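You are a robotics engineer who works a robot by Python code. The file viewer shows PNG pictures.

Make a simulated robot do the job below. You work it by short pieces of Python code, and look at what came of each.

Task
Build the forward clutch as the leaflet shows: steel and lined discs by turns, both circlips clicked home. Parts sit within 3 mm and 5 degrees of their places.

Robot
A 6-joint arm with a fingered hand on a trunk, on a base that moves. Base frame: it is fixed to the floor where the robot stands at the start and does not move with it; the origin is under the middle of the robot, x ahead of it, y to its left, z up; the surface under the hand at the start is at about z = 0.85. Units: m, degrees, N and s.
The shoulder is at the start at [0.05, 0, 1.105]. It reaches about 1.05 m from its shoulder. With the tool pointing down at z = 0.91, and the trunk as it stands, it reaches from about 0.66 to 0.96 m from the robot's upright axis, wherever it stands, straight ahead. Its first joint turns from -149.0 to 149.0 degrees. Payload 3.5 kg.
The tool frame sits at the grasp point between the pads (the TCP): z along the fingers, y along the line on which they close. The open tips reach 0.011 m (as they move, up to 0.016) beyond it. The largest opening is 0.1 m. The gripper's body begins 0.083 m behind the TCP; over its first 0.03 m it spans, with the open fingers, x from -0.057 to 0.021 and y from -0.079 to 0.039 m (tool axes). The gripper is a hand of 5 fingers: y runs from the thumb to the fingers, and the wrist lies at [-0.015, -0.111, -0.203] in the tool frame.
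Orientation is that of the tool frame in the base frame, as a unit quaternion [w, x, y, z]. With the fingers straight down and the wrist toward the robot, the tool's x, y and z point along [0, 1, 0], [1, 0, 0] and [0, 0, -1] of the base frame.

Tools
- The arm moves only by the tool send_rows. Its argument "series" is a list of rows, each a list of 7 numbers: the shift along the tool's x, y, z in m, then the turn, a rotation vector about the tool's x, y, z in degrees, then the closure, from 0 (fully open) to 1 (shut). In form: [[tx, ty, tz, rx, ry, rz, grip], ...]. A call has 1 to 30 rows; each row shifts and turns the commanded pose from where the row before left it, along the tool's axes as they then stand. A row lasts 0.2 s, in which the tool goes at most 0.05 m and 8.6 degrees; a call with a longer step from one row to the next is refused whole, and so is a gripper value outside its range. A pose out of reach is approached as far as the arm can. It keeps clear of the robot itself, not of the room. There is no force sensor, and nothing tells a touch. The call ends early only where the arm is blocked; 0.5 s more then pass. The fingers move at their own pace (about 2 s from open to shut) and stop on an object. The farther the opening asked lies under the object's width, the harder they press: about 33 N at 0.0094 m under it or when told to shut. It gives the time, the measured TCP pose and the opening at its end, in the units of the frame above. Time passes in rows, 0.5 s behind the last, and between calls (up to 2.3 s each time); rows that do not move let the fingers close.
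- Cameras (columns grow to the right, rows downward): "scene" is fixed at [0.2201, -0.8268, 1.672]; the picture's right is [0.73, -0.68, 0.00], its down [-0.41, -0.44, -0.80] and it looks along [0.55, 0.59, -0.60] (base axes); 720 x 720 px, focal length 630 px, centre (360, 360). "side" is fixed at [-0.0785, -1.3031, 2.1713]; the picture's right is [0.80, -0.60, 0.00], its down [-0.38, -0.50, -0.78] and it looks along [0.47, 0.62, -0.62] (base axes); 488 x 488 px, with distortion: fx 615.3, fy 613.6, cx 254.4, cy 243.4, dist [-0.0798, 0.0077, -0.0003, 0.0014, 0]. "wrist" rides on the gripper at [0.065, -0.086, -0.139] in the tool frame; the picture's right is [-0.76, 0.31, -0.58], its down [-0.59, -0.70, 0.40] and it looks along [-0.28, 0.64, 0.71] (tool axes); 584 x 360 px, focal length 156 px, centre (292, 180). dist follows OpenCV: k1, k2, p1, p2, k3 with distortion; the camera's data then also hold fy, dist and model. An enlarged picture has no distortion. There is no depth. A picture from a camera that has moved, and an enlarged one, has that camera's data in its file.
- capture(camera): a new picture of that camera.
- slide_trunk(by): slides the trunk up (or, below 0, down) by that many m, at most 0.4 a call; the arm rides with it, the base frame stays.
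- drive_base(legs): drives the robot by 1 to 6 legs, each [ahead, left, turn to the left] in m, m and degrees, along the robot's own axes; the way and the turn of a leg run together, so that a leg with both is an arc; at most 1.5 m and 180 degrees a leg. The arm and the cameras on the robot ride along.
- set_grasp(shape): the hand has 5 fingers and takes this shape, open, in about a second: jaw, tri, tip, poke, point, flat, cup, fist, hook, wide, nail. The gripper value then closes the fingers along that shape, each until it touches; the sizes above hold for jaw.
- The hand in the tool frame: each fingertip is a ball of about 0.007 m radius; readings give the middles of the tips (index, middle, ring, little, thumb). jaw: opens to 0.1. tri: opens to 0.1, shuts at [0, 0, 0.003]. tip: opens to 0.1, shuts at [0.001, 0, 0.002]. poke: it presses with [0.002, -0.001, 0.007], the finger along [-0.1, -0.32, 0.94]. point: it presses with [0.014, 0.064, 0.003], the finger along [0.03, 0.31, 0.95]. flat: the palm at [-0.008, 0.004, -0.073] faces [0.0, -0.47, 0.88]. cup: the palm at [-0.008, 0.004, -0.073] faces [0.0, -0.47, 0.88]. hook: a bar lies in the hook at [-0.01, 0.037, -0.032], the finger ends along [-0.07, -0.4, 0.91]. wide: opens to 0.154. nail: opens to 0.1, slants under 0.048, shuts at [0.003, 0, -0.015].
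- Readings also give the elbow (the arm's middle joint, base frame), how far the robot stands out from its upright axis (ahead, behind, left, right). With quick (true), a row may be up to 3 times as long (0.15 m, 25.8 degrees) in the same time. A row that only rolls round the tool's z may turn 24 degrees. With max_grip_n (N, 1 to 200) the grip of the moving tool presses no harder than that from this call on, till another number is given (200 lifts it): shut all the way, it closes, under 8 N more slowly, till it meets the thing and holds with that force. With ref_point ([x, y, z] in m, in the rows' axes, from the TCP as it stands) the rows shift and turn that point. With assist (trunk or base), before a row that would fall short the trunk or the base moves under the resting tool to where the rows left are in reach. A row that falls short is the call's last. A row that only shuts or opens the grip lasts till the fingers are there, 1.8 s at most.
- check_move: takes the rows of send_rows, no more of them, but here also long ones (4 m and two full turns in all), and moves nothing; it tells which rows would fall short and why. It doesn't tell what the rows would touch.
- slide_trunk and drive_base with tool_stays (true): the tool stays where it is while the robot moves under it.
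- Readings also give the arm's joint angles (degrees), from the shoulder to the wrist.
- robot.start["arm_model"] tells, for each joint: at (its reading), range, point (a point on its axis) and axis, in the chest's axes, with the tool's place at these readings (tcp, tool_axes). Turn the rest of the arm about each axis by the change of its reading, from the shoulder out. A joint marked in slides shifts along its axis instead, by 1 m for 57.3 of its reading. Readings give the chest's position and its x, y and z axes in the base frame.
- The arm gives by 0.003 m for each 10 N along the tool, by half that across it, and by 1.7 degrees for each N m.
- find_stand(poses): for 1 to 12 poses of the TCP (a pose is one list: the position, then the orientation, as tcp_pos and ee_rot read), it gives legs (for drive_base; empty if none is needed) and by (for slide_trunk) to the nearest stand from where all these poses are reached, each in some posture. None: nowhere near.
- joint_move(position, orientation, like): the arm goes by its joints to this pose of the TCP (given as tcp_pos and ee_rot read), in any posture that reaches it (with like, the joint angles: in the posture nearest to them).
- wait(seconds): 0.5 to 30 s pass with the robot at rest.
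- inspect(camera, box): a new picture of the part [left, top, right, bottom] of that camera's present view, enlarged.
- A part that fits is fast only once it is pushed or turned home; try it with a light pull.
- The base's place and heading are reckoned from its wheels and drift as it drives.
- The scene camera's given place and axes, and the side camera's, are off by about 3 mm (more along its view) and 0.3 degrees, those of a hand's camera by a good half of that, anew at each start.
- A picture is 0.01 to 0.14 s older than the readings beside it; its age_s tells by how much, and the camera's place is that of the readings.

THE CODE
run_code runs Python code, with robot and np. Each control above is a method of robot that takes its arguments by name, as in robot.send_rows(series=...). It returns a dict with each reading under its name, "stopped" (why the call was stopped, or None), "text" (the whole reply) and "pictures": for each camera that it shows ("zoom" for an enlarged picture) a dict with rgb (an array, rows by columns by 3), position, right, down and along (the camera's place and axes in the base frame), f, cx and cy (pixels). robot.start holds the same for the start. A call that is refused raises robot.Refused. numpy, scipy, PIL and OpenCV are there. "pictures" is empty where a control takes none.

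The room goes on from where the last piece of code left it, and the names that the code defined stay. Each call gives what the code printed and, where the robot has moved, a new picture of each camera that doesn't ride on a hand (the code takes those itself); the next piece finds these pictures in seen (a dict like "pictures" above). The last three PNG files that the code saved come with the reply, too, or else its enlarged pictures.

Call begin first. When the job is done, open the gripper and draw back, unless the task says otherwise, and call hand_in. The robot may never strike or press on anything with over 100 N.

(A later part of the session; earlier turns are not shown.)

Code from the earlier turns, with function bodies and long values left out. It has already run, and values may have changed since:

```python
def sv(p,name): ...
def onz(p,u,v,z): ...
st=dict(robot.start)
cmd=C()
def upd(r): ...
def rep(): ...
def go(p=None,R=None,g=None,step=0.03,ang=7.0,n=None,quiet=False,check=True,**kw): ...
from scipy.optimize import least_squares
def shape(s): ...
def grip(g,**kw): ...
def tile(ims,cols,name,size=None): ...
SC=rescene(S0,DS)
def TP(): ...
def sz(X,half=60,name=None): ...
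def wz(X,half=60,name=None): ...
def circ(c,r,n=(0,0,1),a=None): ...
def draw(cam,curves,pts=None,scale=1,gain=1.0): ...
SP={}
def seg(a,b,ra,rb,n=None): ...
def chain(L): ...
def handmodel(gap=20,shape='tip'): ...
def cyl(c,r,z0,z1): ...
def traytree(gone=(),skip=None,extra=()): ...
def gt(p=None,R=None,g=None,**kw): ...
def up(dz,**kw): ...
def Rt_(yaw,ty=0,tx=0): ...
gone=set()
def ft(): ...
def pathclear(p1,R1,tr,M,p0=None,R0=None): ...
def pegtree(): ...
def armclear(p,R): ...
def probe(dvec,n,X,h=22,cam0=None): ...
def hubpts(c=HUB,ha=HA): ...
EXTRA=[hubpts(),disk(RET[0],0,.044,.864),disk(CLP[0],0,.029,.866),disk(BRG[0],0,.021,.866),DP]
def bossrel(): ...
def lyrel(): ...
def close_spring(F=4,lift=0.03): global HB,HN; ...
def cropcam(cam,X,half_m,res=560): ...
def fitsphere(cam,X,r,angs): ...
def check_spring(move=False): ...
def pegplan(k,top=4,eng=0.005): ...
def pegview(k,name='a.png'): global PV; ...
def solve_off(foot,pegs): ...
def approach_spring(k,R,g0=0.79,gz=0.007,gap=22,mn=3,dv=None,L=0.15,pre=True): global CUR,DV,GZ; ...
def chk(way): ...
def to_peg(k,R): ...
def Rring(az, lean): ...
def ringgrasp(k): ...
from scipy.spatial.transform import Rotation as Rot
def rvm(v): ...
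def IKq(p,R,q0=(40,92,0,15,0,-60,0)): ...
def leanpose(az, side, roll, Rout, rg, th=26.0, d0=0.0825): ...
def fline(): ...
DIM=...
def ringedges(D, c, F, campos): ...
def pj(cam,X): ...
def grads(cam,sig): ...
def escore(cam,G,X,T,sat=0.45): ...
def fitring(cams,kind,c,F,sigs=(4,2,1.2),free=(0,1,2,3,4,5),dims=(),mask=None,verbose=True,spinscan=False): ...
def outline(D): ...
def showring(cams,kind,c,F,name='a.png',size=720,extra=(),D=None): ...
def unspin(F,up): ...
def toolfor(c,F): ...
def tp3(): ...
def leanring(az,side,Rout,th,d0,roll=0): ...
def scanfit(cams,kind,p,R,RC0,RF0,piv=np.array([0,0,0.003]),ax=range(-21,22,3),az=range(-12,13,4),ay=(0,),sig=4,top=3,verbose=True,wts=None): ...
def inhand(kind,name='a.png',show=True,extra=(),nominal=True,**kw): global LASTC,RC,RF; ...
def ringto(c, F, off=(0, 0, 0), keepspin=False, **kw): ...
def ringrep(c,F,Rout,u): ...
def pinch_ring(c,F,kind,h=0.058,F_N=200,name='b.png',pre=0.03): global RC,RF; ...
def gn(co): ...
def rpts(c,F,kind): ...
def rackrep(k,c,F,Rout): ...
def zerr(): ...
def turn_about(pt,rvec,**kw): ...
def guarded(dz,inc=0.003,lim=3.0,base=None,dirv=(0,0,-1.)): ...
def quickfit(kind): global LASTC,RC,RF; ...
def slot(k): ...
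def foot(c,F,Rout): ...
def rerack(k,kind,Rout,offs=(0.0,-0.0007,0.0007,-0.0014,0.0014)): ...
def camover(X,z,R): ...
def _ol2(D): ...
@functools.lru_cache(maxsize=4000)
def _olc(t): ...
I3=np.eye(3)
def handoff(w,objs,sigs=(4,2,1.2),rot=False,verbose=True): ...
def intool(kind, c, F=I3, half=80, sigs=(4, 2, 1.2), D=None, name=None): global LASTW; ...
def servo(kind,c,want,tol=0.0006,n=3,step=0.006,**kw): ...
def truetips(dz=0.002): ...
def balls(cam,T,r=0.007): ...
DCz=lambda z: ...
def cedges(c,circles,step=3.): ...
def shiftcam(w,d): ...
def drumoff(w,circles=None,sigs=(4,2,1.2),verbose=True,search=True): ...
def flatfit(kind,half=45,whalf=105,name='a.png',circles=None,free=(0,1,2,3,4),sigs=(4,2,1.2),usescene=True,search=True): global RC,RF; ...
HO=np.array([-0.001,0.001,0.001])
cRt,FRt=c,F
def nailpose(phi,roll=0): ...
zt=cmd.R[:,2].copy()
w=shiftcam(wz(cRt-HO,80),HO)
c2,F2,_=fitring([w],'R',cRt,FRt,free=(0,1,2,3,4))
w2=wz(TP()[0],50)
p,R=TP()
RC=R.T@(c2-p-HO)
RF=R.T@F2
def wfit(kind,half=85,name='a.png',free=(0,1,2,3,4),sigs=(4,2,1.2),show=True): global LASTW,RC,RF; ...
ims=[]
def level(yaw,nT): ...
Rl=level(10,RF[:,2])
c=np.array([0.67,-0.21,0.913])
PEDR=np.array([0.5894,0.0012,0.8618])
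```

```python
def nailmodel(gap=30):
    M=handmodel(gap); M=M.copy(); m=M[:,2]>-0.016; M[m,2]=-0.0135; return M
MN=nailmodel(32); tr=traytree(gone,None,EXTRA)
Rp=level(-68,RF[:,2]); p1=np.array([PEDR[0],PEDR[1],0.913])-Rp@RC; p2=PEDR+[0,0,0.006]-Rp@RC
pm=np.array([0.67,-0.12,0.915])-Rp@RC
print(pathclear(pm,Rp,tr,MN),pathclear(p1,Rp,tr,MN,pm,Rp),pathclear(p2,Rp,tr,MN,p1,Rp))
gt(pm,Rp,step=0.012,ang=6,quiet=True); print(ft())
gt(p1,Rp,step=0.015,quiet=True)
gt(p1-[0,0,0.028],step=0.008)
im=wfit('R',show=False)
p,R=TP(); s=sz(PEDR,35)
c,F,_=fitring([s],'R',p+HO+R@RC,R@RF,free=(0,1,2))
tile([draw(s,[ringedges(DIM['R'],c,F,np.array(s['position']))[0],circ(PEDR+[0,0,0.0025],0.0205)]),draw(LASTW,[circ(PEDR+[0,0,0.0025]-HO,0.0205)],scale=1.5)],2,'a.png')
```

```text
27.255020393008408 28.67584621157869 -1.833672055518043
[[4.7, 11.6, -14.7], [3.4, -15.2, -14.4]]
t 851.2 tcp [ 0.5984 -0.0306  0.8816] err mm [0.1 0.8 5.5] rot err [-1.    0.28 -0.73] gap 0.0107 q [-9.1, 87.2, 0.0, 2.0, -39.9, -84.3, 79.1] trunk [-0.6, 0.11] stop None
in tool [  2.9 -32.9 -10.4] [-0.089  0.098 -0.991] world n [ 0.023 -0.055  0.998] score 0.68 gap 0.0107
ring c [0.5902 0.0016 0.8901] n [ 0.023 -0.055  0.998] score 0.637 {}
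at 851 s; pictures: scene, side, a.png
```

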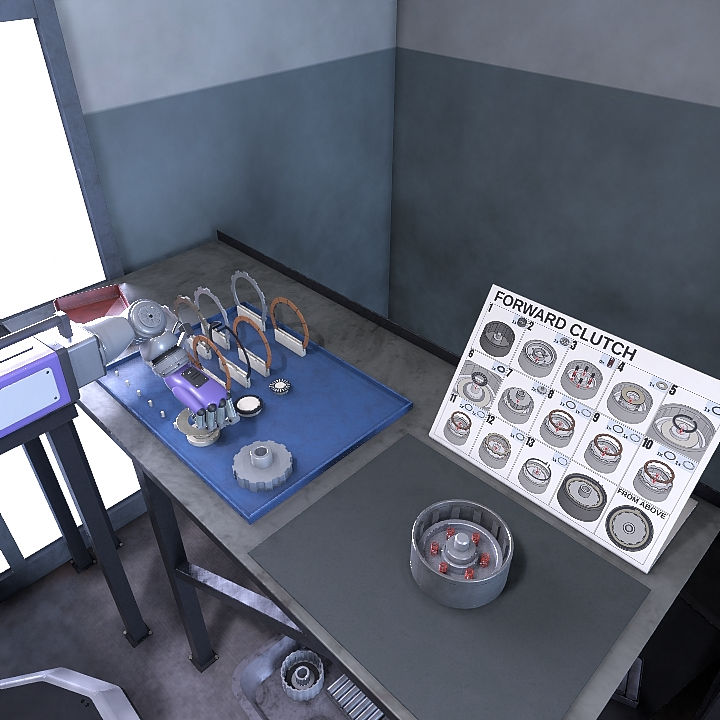

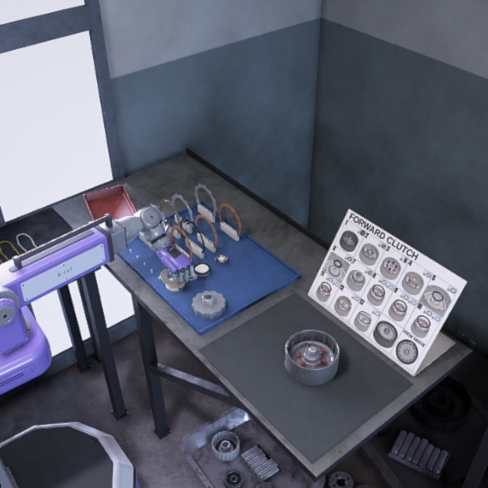

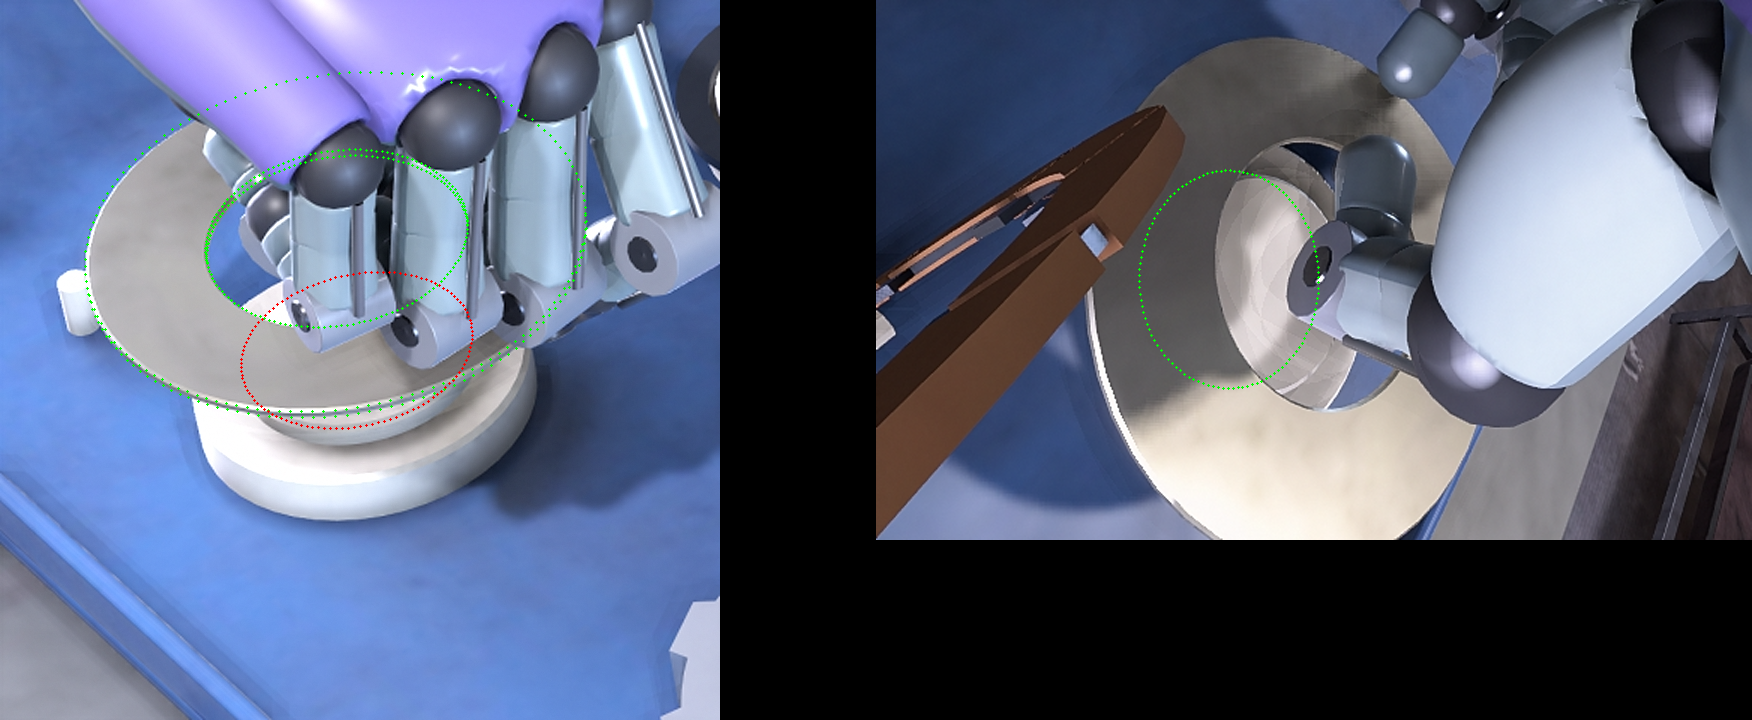

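```python
for yaw in (-45,-52,-60,-68,-75,-82,-88):
    Rp=level(yaw,RF[:,2]); p2=PEDR+[0,0,0.006]-Rp@RC
    X=p2+MN[:,:3]@Rp.T; d=tr.query(X)[0]-MN[:,3]; i=d.argmin()
    cam=MN[:,0]>0.025
    print(yaw,'min %.1f'%(d[i]*1000),(MN[i]*1000).round(0),'cam %.1f'%(d[cam].min()*1000),IKq(p2,Rp))
```

```text
-45 min -1.1 [  0. -30. -14.   9.] cam 15.9 [ -8.5  83.6   0.   -0.1 -40.4 -64.7  63.4]
-52 min -1.1 [  0. -30. -14.   9.] cam 4.6 [ -9.2  83.7   0.    0.4 -41.9 -69.8  69.6]
-60 min -6.8 [  65.  -86. -139.   18.] cam -6.8 [ -9.9  83.9   0.    1.1 -42.9 -75.8  76.1]
-68 min -9.6 [  65.  -86. -139.   18.] cam -9.6 [-10.3  84.    0.    1.9 -43.2 -81.6  82.3]
-75 min -3.8 [  65.  -86. -139.   18.] cam -3.8 [-10.5  84.1   0.    2.5 -43.  -86.6  87.4]
-82 min -1.1 [  0. -30. -14.   9.] cam 3.9 [-10.6  84.3   0.    3.2 -42.4 -91.5  92.5]
-88 min -1.1 [  0. -30. -14.   9.] cam 5.8 [-10.5  84.4   0.    3.8 -41.5 -95.5  96.8]
at 851 s; pictures: none, as the robot has not moved
```

```python
up(0.02,step=0.008,quiet=True)
res=[]
for yaw in range(-95,-35,4):
  for ty in (-6,-3,0,3,6,9):
    for tx in (-6,-3,0,3,6,9):
        Rp=Rt_(yaw,ty,tx); n=Rp@RF[:,2]; tilt=np.degrees(np.arccos(n[2]))
        if tilt>7: continue
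        p2=PEDR+[0,0,0.007]-Rp@RC
        M_=MN[MN[:,2]<-0.03]; X=p2+M_[:,:3]@Rp.T; d=(tr.query(X)[0]-M_[:,3]).min()*1000
        if d>8:
            q=IKq(p2,Rp)
            if q[3]>0.5 and q[5]>-92: res.append((round(d,1),yaw,ty,tx,round(tilt,1),q))
res.sort(key=lambda r:-r[0])
for r in res[:15]: print(r)
```

```text
(np.float64(13.2), -83, -3, 0, np.float64(6.0), array([ -8.6,  85.2,   0. ,   2.8, -37. , -89.5,  92.4]))
(np.float64(11.3), -87, 0, -3, np.float64(5.7), array([ -9.8,  84.6,   0. ,   2.7, -39.7, -90.3,  98.7]))
(np.float64(10.2), -79, -6, 0, np.float64(5.7), array([ -8.6,  85.3,   0. ,   3.1, -37.3, -89.6,  87.3]))
(np.float64(9.4), -79, -3, 0, np.float64(6.0), array([ -8.5,  85.2,   0. ,   2.5, -37.2, -87.1,  89.1]))
(np.float64(8.6), -83, -3, -3, np.float64(3.4), array([ -9.7,  84.8,   0. ,   2.9, -39.9, -90.1,  93.6]))
at 852 s; pictures: scene, side
```

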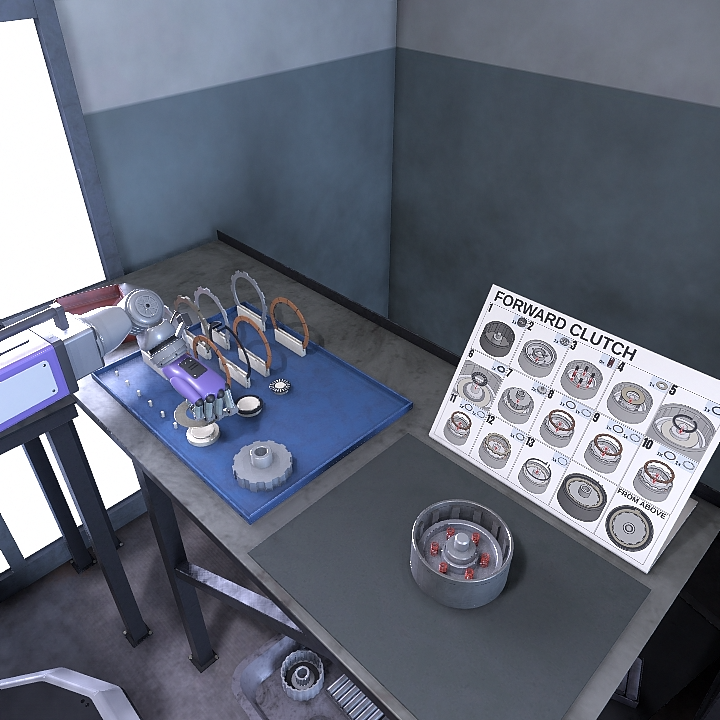

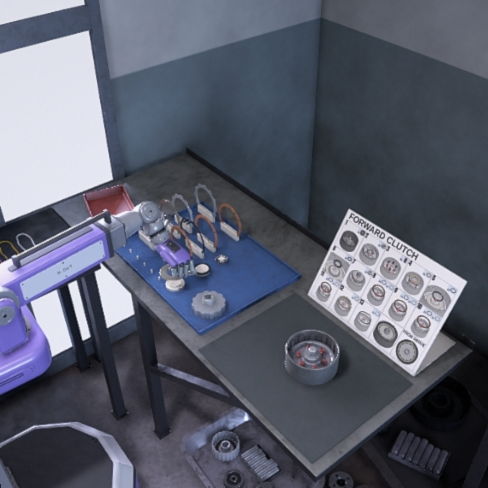

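```python
Rp=Rt_(-83,-3,-1)
p1=np.array([PEDR[0],PEDR[1],0.905])-Rp@RC
gt(p1,Rp,step=0.01,ang=5,quiet=True)
s0=sz(PEDR,22)
gt(PEDR+[0,0,0.013]-Rp@RC,step=0.008)
im=wfit('R',show=False)
p,R=TP(); s=sz(PEDR,35)
c,F,_=fitring([s],'R',p+HO+R@RC,R@RF,free=(0,1,2))
tile([draw(s0,[circ(PEDR+[0,0,0.0025],0.0205),circ(PEDR,0.0305)]),draw(s,[ringedges(DIM['R'],c,F,np.array(s['position']))[0],circ(PEDR+[0,0,0.0025],0.0205)]),draw(LASTW,[circ(PEDR+[0,0,0.0025]-HO,0.0205)],scale=1.2)],3,'a.png')
```

```text
t 854.8 tcp [ 0.5897 -0.0312  0.8689] err mm [-0.2  0.1  5.1] rot err [-0.58  0.23 -1.  ] gap 0.0099 q [-9.1, 86.3, 0.0, 2.9, -38.3, -91.6, 92.7] trunk [-0.6, 0.11] stop None
in tool [  3.9 -33.4  -7.9] [-0.093  0.002 -0.996] world n [-0.04   0.016  0.999] score 0.61 gap 0.0099
ring c [ 0.5883 -0.0048  0.8826] n [-0.04   0.016  0.999] score 0.472 {}
at 855 s; pictures: scene, side
```

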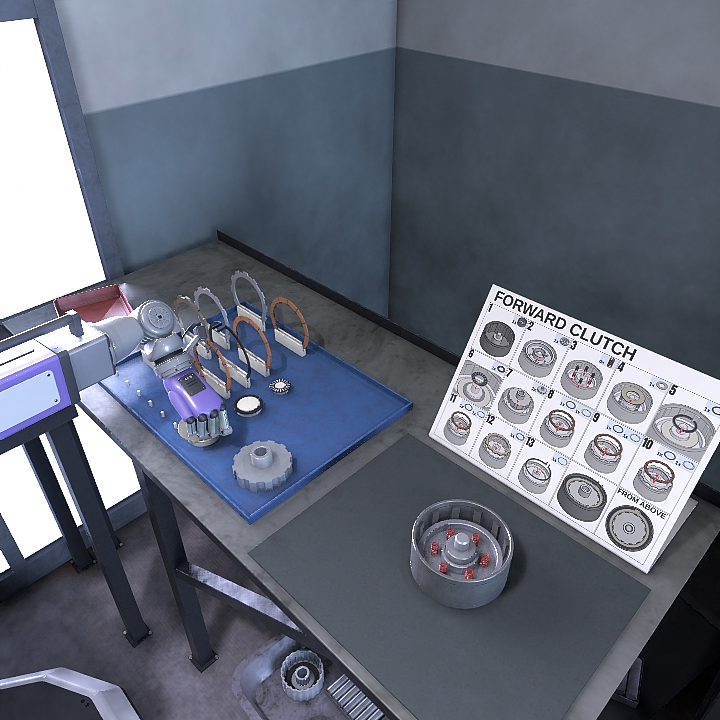

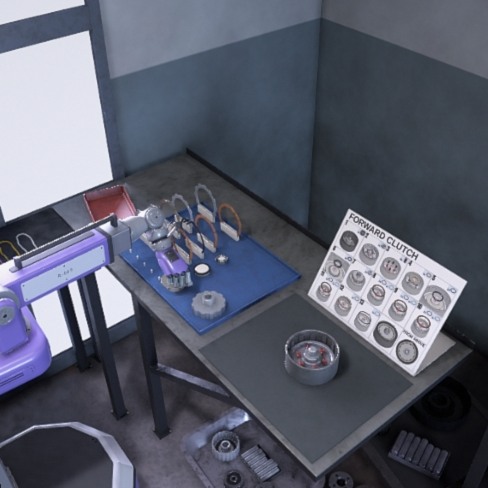

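```python
_k=[0]
def nm():
    _k[0]+=1; return 'p%d.png'%_k[0]
tile([draw(s0,[circ(PEDR+[0,0,0.0025],0.0205),circ(PEDR,0.0305)]),draw(s,[ringedges(DIM['R'],c,F,np.array(s['position']))[0],circ(PEDR+[0,0,0.0025],0.0205)]),draw(LASTW,[circ(PEDR+[0,0,0.0025]-HO,0.0205)],scale=1.2)],3,nm(),size=600)
```

```text
at 855 s; pictures: p1.png
```

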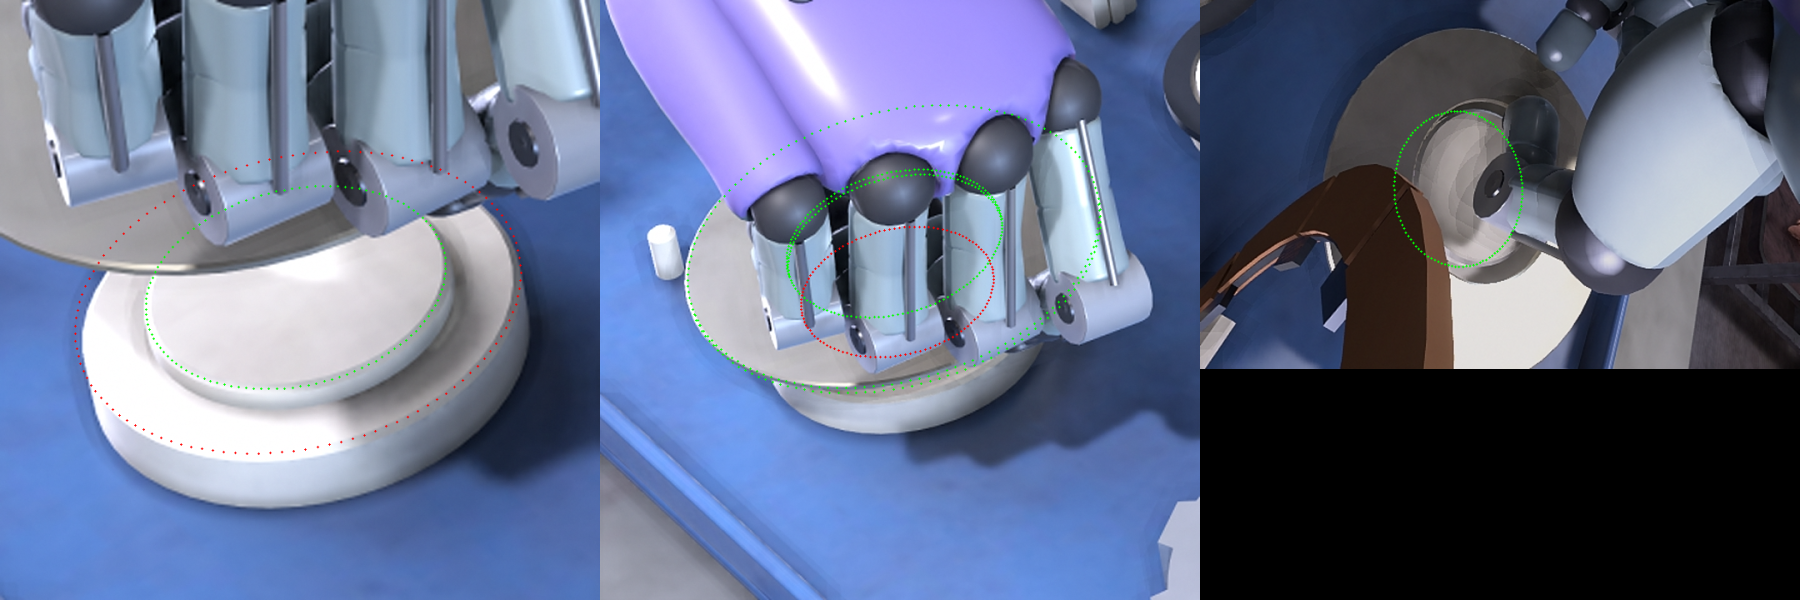

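```python
p,R=TP(); w=wz(p+R@RC,49)
HOp=np.array([-0.0015,0.0055,0.002])
c=p+R@RC
im=draw(w,[circ(PEDR+[0,0,0.0025]-HOp,0.0205),circ(c,0.0228,R@RF[:,2])],scale=2,gain=1.5)
sv(im,nm()); print(c+HOp)
```

```text
[0.5888 0.0081 0.8753]
at 855 s; pictures: p2.png
```

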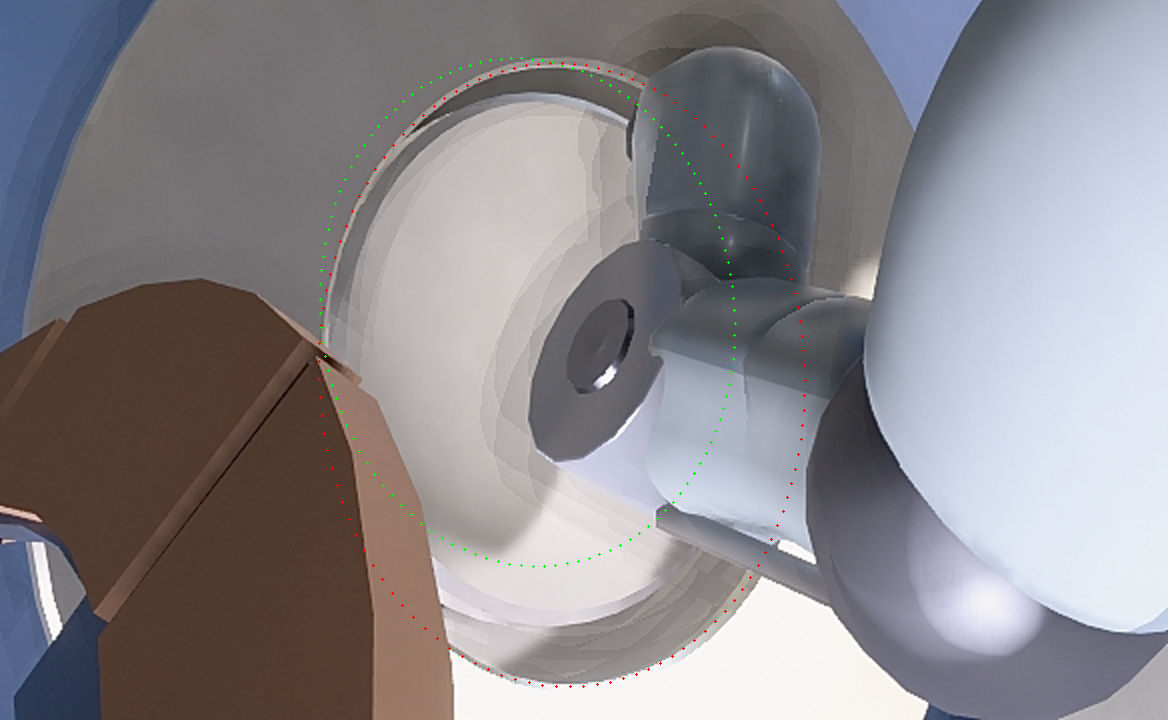

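```python
pts=np.array([(530,93),(600,108),(415,135),(345,330),(440,600),(550,625),(660,590)])/2
for z in (0.8605,0.8625):
    X=np.array([onz(w,u,v,z) for u,v in pts])
    r=least_squares(lambda x:np.linalg.norm(X[:,:2]-x[:2],axis=1)-x[2],[0.59,0,0.02]); print(z,r.x.round(4),(r.fun*1000).round(2),'hole-boss mm',((c[:2]-r.x[:2])*1000).round(1))
print(c)
```

```text
0.8605 [ 0.5864 -0.0032  0.0215] [ 0.14 -0.21  0.6  -0.98  0.84 -0.16 -0.22] hole-boss mm [3.9 5.8]
0.8625 [ 0.5873 -0.0022  0.0212] [ 0.14 -0.21  0.59 -0.96  0.82 -0.16 -0.22] hole-boss mm [3.  4.8]
[0.5903 0.0026 0.8733]
at 855 s; pictures: none, as the robot has not moved
```

```python
go(cmd.p+[-0.0033,-0.005,0],step=0.004,quiet=True)
guarded(0.006,inc=0.002,lim=1.2)
wfit('R',show=False)
p,R=TP(); w=wz(p+R@RC,49); c=p+R@RC; print(c)
sv(draw(w,[circ([0.5868,-0.0027,0.8615],0.0213),circ(c,0.0228,R@RF[:,2])],scale=2,gain=1.5),nm())
```

```text
free [np.float64(-2.5), np.float64(-1.5), np.float64(-2.9)]
in tool [  3.7 -33.4  -9. ] [-0.087  0.03  -0.996] world n [-0.031 -0.012  0.999] score 0.62 gap 0.0103
[ 0.5872 -0.0025  0.8688]
at 857 s; pictures: scene, side, p3.png
```

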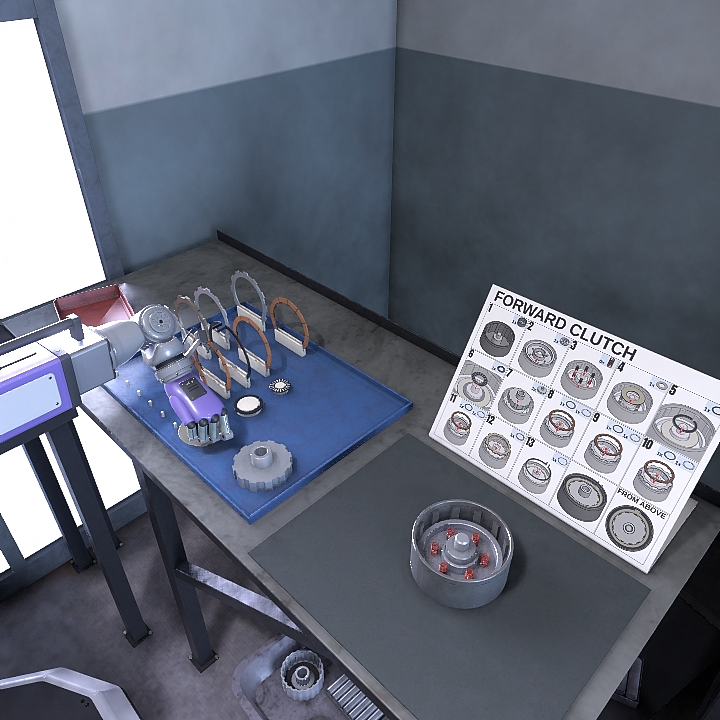

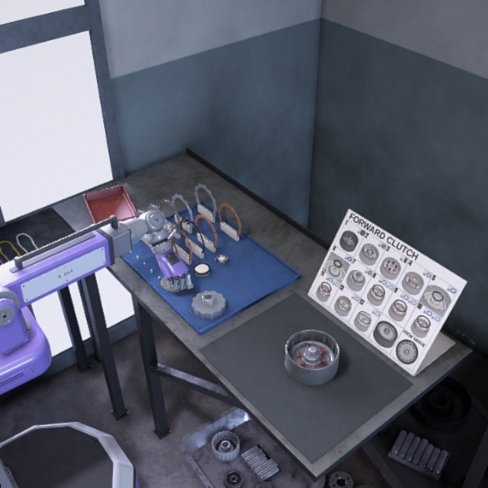

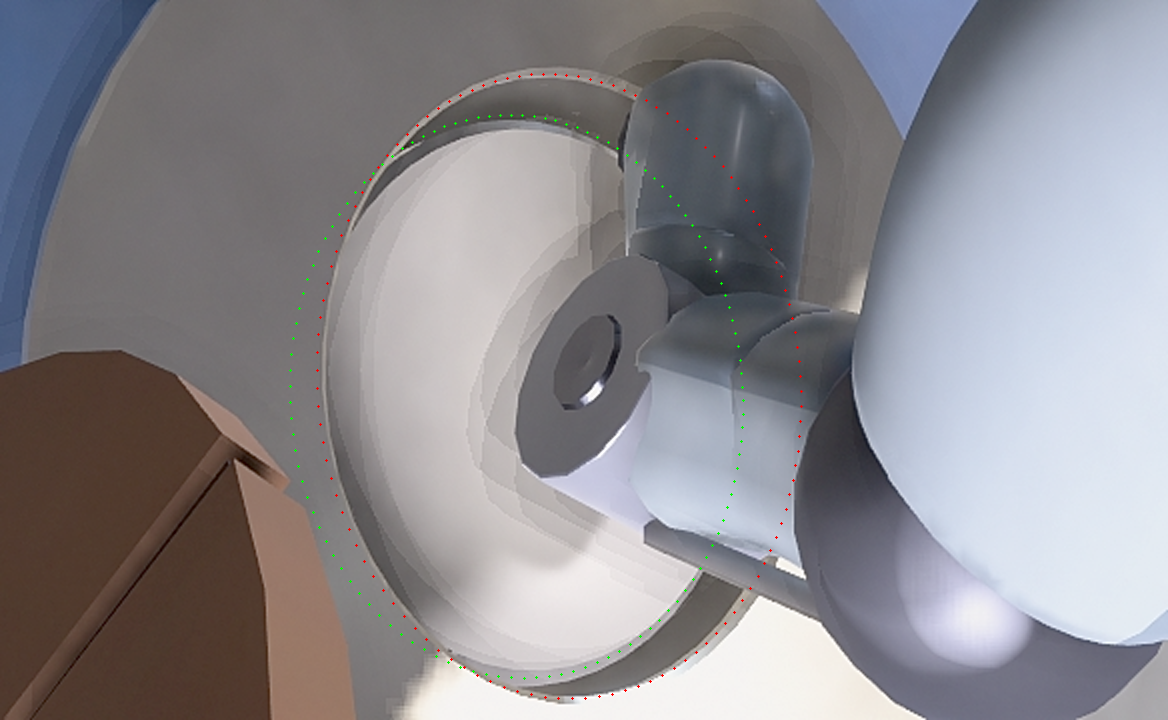

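```python
guarded(0.002,inc=0.002,lim=2)
grip(0.70); print(st['finger_gap'],ft())
w1=wz(c,80)
up(0.02,step=0.005,quiet=True); up(0.04,step=0.02,quiet=True)
w2=wz(c,80); s=sz(PEDR,30)
cR2,FR2,_=fitring([s],'R',PEDR+[0,0,0.0007],I3,free=(0,1,3,4))
tile([w1,w2,draw(s,[ringedges(DIM['R'],cR2,FR2,np.array(s['position']))[0]])],3,nm(),size=600)
```

```text
free [np.float64(0.2)]
0.034 [[1.6, 21.9, -14.1], [1.6, -25.8, -15.0]]
ring c [0.5906 0.0016 0.8625] n [0.038 0.022 0.999] score 0.214 {}
at 862 s; pictures: scene, side, p4.png
```

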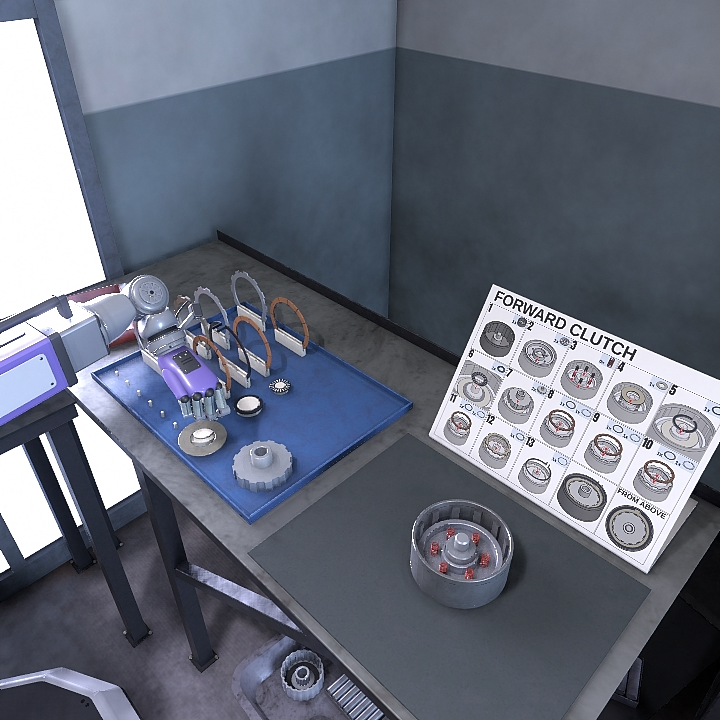

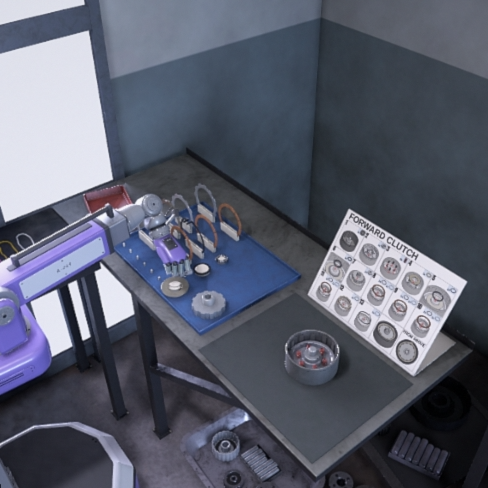

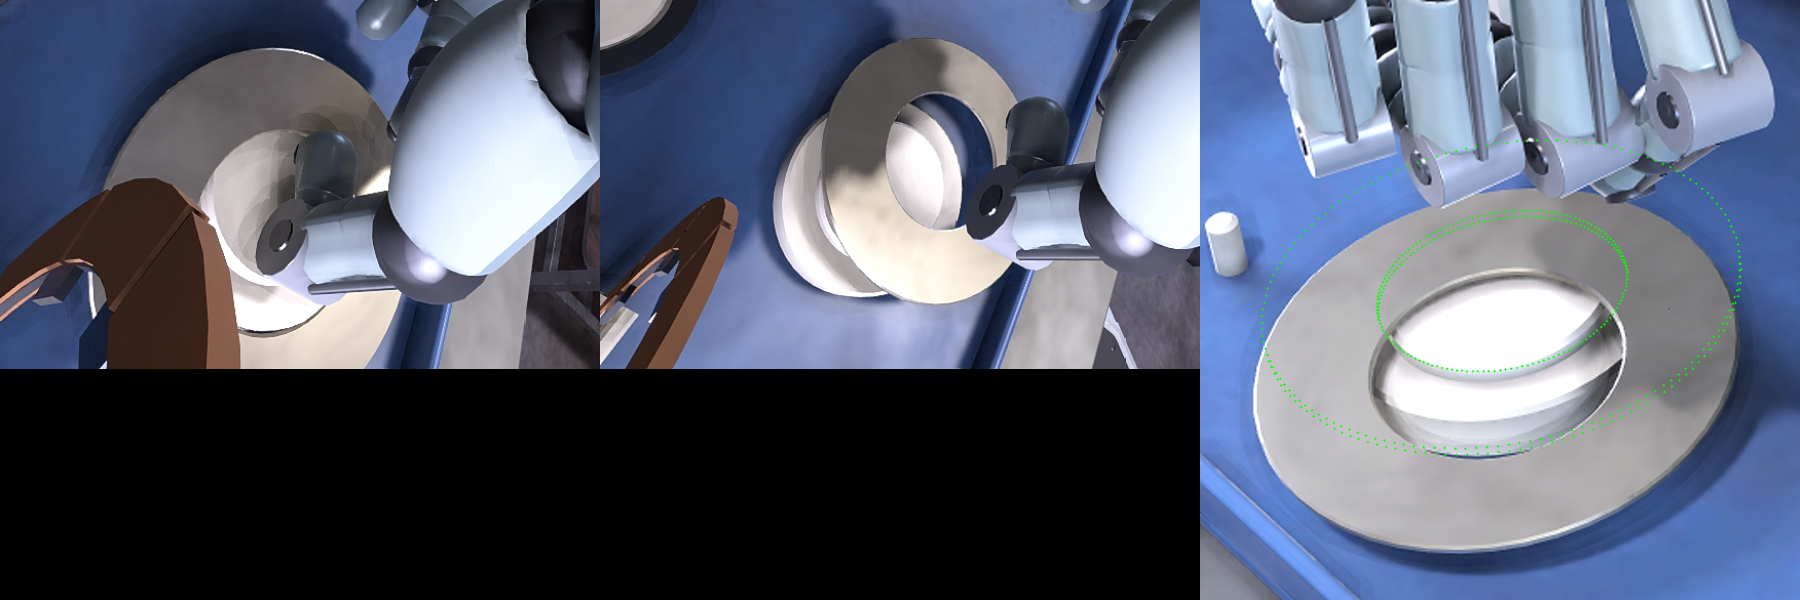

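```python
HO[:]=[0.0026,0.0039,0.0018]
w2s=shiftcam(w2,HO)
best=None
for d in [(-0.012,-0.012),(-0.016,-0.008),(-0.008,-0.016)]:
    c_,F_,_=fitring([s,w2s],'R',PEDR+[d[0],d[1],0.003],I3,sigs=(8,4,2,1.2),free=(0,1,2,3,4))
c_,F_,_=fitring([s],'R',c_,F_,sigs=(2,1.2),free=(0,1,2,3,4))
d=handoff(w2s,[(DIM['R'],c_,F_)])
showring([s,w2s],'R',c_,F_,name=nm(),size=800)
```

```text
ring c [ 0.5789 -0.0165  0.8639] n [-0.04  -0.074  0.996] score 0.751 {}
ring c [ 0.5812 -0.0106  0.8583] n [-0.052 -0.076  0.996] score 0.632 {}
ring c [ 0.5789 -0.0165  0.8639] n [-0.042 -0.073  0.996] score 0.751 {}
ring c [ 0.5786 -0.0163  0.8641] n [-0.044 -0.068  0.997] score 0.882 {}
hand off [-0.5  1.   2. ] score 0.738
at 862 s; pictures: p5.png
```

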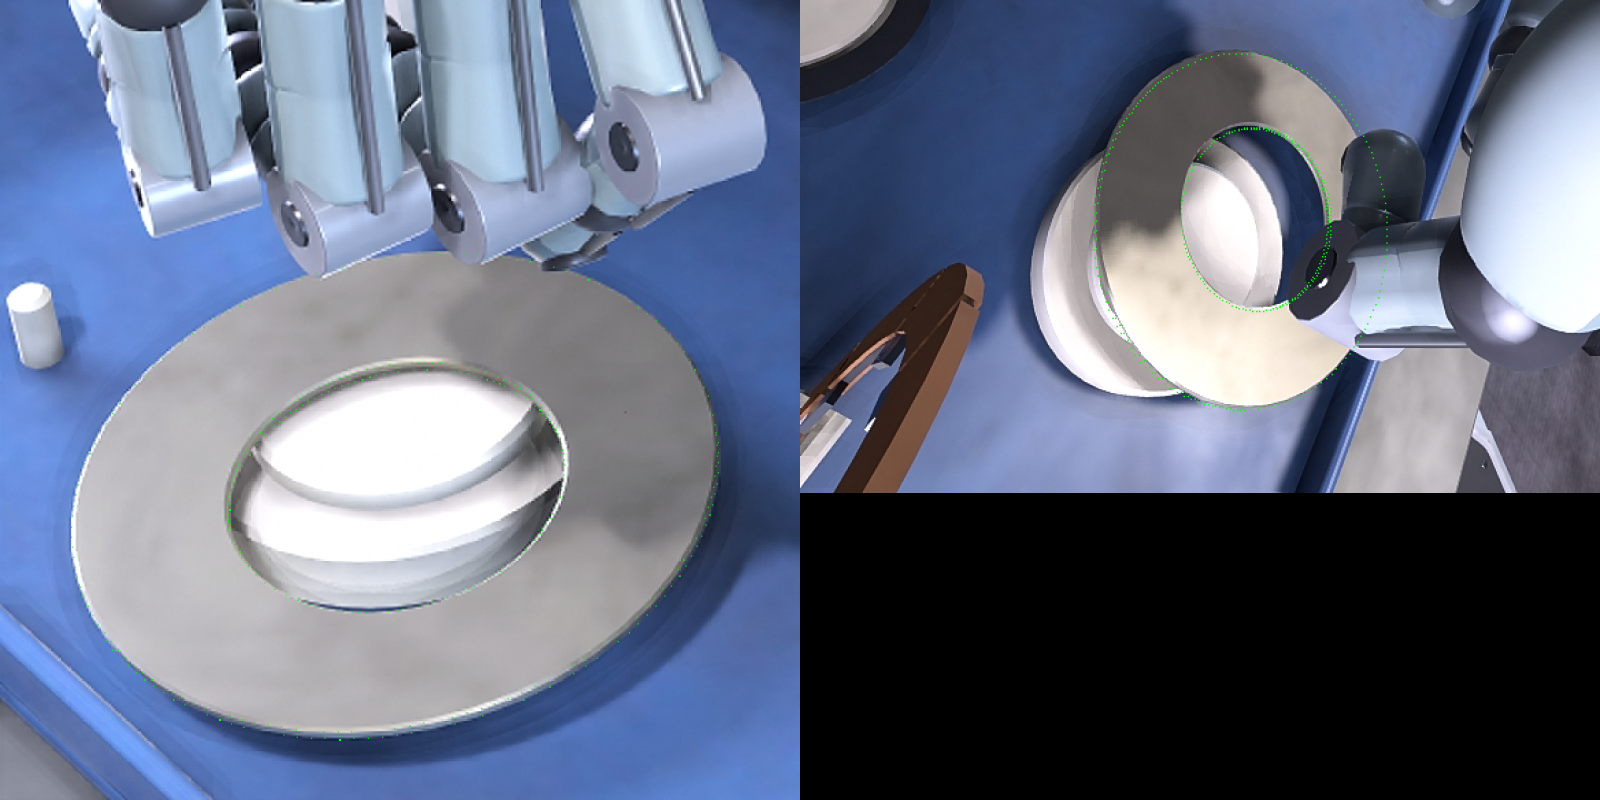

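```python
cR2,FR2=c_,F_
up(0.05,step=0.025,quiet=True)
Rv=Rt_(-43,0,0)
gt([0.70,-0.25,0.98],Rv,step=0.04,quiet=True)
ims=[]
for shp,g in (('tri',0.13),('wide',0.435),('jaw',0.13),('tri',0.43)):
    shape(shp); grip(g,max_grip_n=200); grip(g)
    p,R=TP(); z=sz(p+R@np.array([0,0,-0.03]),60)
    print(shp,st['finger_gap'],(np.array(st['fingertips'])*1000).round(1).tolist())
    ims.append(z['rgb'])
tile(ims,2,nm(),size=700)
```

```text
tri 0.0872 [[8.8, 49.4, 1.9], [-8.6, 50.3, 4.2], [-23.3, -16.9, -41.1], [-32.2, -16.1, -49.0], [0.8, -51.7, 2.8]]
wide 0.0911 [[6.4, 49.8, 1.3], [-11.3, 49.7, 3.7], [-27.2, 50.9, 0.5], [-43.4, 48.5, -18.1], [-0.3, -51.2, 3.1]]
jaw 0.0799 [[6.2, 49.2, 1.5], [-11.1, 50.0, 4.1], [-26.8, 50.9, 0.0], [-42.8, 48.6, -18.8], [-0.5, -51.1, 2.8]]
tri 0.0556 [[7.8, 34.8, 3.1], [-9.4, 35.9, 3.9], [-24.5, -16.3, -39.4], [-33.0, -16.5, -47.7], [0.1, -36.1, 2.4]]
at 877 s; pictures: scene, side, p6.png
```

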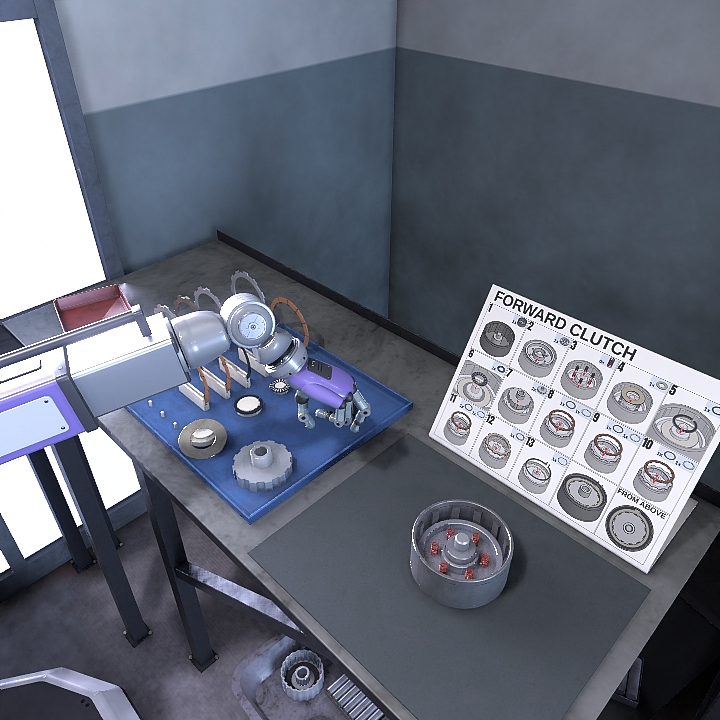

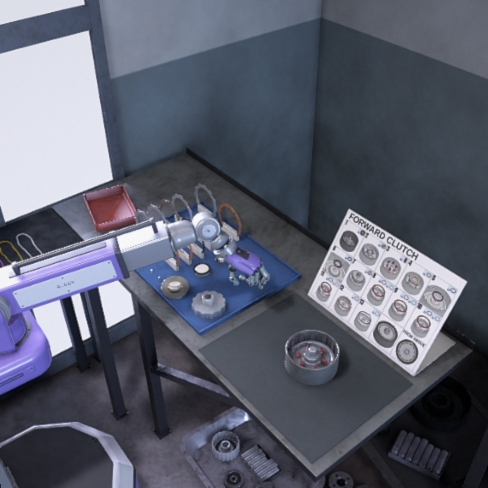

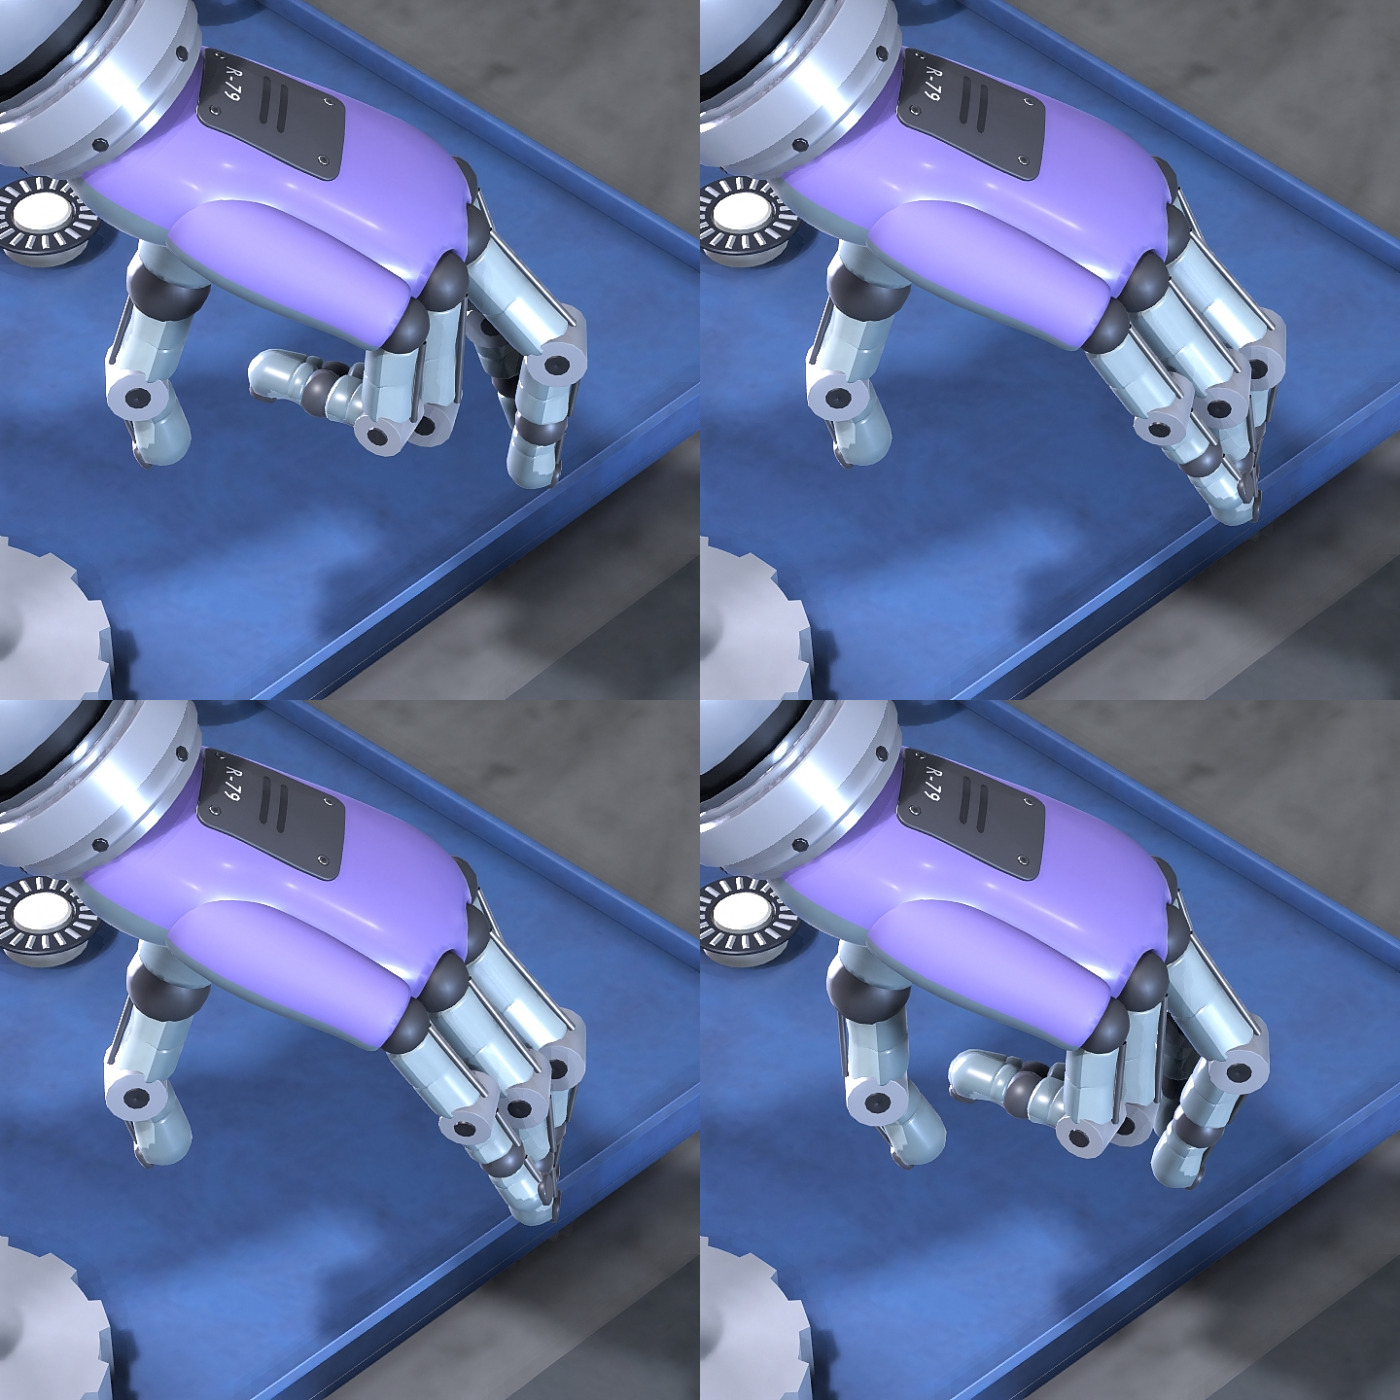

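```python
def trimodel(gap):
    h=gap/2+7
    th=chain([(-3,-25-.1*h,-87,13),(0,-min(h+8,52)+0,-49,11),(0,-h-7,-16,9),(0.5,-h,4.8,7.2)])
    ix=chain([(10,33,-81,8.5),(9,min(h+10,30+.58*h),-36,8.5),(9,h+2,-12,7),(8.8,h,4,7)])
    md=chain([(-10,36,-79,9),(-9,min(h+16,36+.56*h),-33,9),(-9,h+3,-10,7.2),(-8.6,h,6,7)])
    o=[chain([(-30.5,30.5,-79,9),(-30,26,-35,8.5),(-25,-1,-37,7),(-23,-17,-41,7)]),chain([(-49,21,-79.5,8),(-46,17,-44,8),(-37,-2,-48,6.5),(-33,-15,-48.5,6.5)])]
    palm=[seg((10,30,-83),(0,-48,-113),12,17),seg((-49,19,-82),(-38,-35,-108),10,14),seg((-10,30,-83),(-12,-48,-113),12,22),seg((-30,26,-83),(-22,-48,-113),12,22)]
    wr=[seg((-15,-68,-144),(-15,-111,-203),36,55),seg((65,-86,-139),(30,-86,-155),18,10)]
    return np.vstack([th,ix,md]+o+palm+wr)/1000
MT=trimodel(97)
for yaw in (-60,-68,-74,-80,-86):
  for ty in (-7.5,-4):
    Rp=Rt_(yaw,ty,0); p2=np.array([cR2[0],cR2[1],0.8595])-Rp@np.array([0,0,0.005])
    X=p2+MT[:,:3]@Rp.T; d=tr.query(X)[0]-MT[:,3]; i=d.argmin(); cam=MT[:,0]>0.025
    print(yaw,ty,'min %.1f'%(d[i]*1000),(MT[i]*1000).round(0),'cam %.1f'%(d[cam].min()*1000),IKq(p2,Rp))
print([ (e.mean(0).round(3),len(e)) for e in EXTRA])
```

```text
-60 -7.5 min -1.1 [  0. -57.  -0.   8.] cam 8.4 [-10.4  85.8   0.    0.7 -37.7 -80.7  72.5]
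-60 -4 min -0.9 [  0. -57.  -0.   8.] cam 17.2 [ -9.9  85.7   0.    0.1 -36.8 -77.7  74. ]
-68 -7.5 min -3.7 [  0. -57.  -0.   8.] cam -0.4 [-10.7  85.9   0.    1.6 -37.8 -85.9  79. ]
-68 -4 min -3.5 [  0. -57.  -0.   8.] cam 7.3 [-10.4  85.9   0.    0.9 -37.3 -82.9  80.8]
-74 -7.5 min -5.5 [  0. -57.  -0.   8.] cam -0.3 [-10.7  86.    0.    2.3 -37.6 -89.6  83.7]
-74 -4 min -5.2 [  0. -57.  -0.   8.] cam 4.6 [-10.6  86.    0.    1.6 -37.3 -86.7  85.7]
-80 -7.5 min -6.6 [  0. -57.  -0.   8.] cam 4.7 [-10.6  86.1   0.    3.  -37.1 -93.3  88.3]
-80 -4 min -6.4 [  0. -57.  -0.   8.] cam 6.1 [-10.6  86.    0.    2.2 -37.  -90.4  90.5]
-86 -7.5 min -6.1 [  0. -57.  -0.   8.] cam 12.7 [-10.4  86.2   0.    3.6 -36.3 -96.8  92.9]
-86 -4 min -6.1 [  0. -57.  -0.   8.] cam 11.2 [-10.6  86.1   0.    2.9 -36.5 -94.   95.2]
[(array([ 0.618, -0.148,  0.87 ]), 4331), (array([0.59 , 0.001, 0.864]), 828), (array([0.696, 0.006, 0.866]), 376), (array([0.775, 0.007, 0.866]), 226), (array([ 0.719, -0.507,  0.889]), 9775)]
at 877 s; pictures: none, as the robot has not moved
```

```python
print(onz(SC,95,372,0.864),onz(SC,250,519,0.864))
EXTRA[1]=np.vstack([cyl(PEDR[:2],0.0305,.853,.8618)]+[cyl(np.array(q),0.0025,.853,.8645) for q in ((0.559,0.050),(0.557,0.095),(0.554,0.141))])
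tr=traytree(gone,None,EXTRA)
shape('tri'); grip(0.02)
Rp=Rt_(-62,-6.5,0); WANT=np.array([0.0,-0.0005,0.0005])
p2=cR2-Rp@WANT
print(pathclear(p2+[0,0,0.04],Rp,tr,MT),pathclear(p2+[0,0,0.004],Rp,tr,MT,p2+[0,0,0.04],Rp),IKq(p2,Rp))
gt([0.62,-0.08,0.96],Rp,step=0.04,quiet=True)
gt(p2+[0,0,0.035],step=0.03)
HO[:]=[0.002,0.005,0.003]
v=servo('R',cR2,WANT+Rp.T@np.array([0,0,-0.02]),F=FR2)
s=sz(cR2,45); T=truetips(); print(T.round(4))
tile([draw(s,[balls(s,T)]),draw(LASTW,[ringedges(DIM['R'],cR2,FR2,np.array(LASTW['position']))[0],balls(LASTW,T)],scale=1.3)],2,nm())
```

```text
[0.5194 0.3068 0.864 ] [ 0.5342 -0.2291  0.864 ]
13.918424826366575 4.0292426481046695 [-10.3  85.8   0.    0.7 -37.5 -81.1  74.5]
t 881.1 tcp [ 0.5784 -0.0169  0.9032] err mm [-0.4 -0.8  4.9] rot err [-0.78 -0.09 -1.08] gap 0.0989 q [-10.3, 90.2, 0.0, 0.7, -37.9, -85.2, 72.6] trunk [-0.6, 0.11] stop None
in tool [-1.2  6.4 51.7] HO [ 3.2  9.4 14.5]
in tool [ 0.6  0.9 22.1] HO [ 4.1 11.2 15.2]
in tool [ 1.7  0.2 21.5] HO [ 4.7 11.2 16.1]
[[ 0.6099 -0.0605  0.8817]
 [ 0.5963 -0.0713  0.8798]
 [ 0.5515  0.034   0.8796]]
at 884 s; pictures: scene, side, p7.png
```

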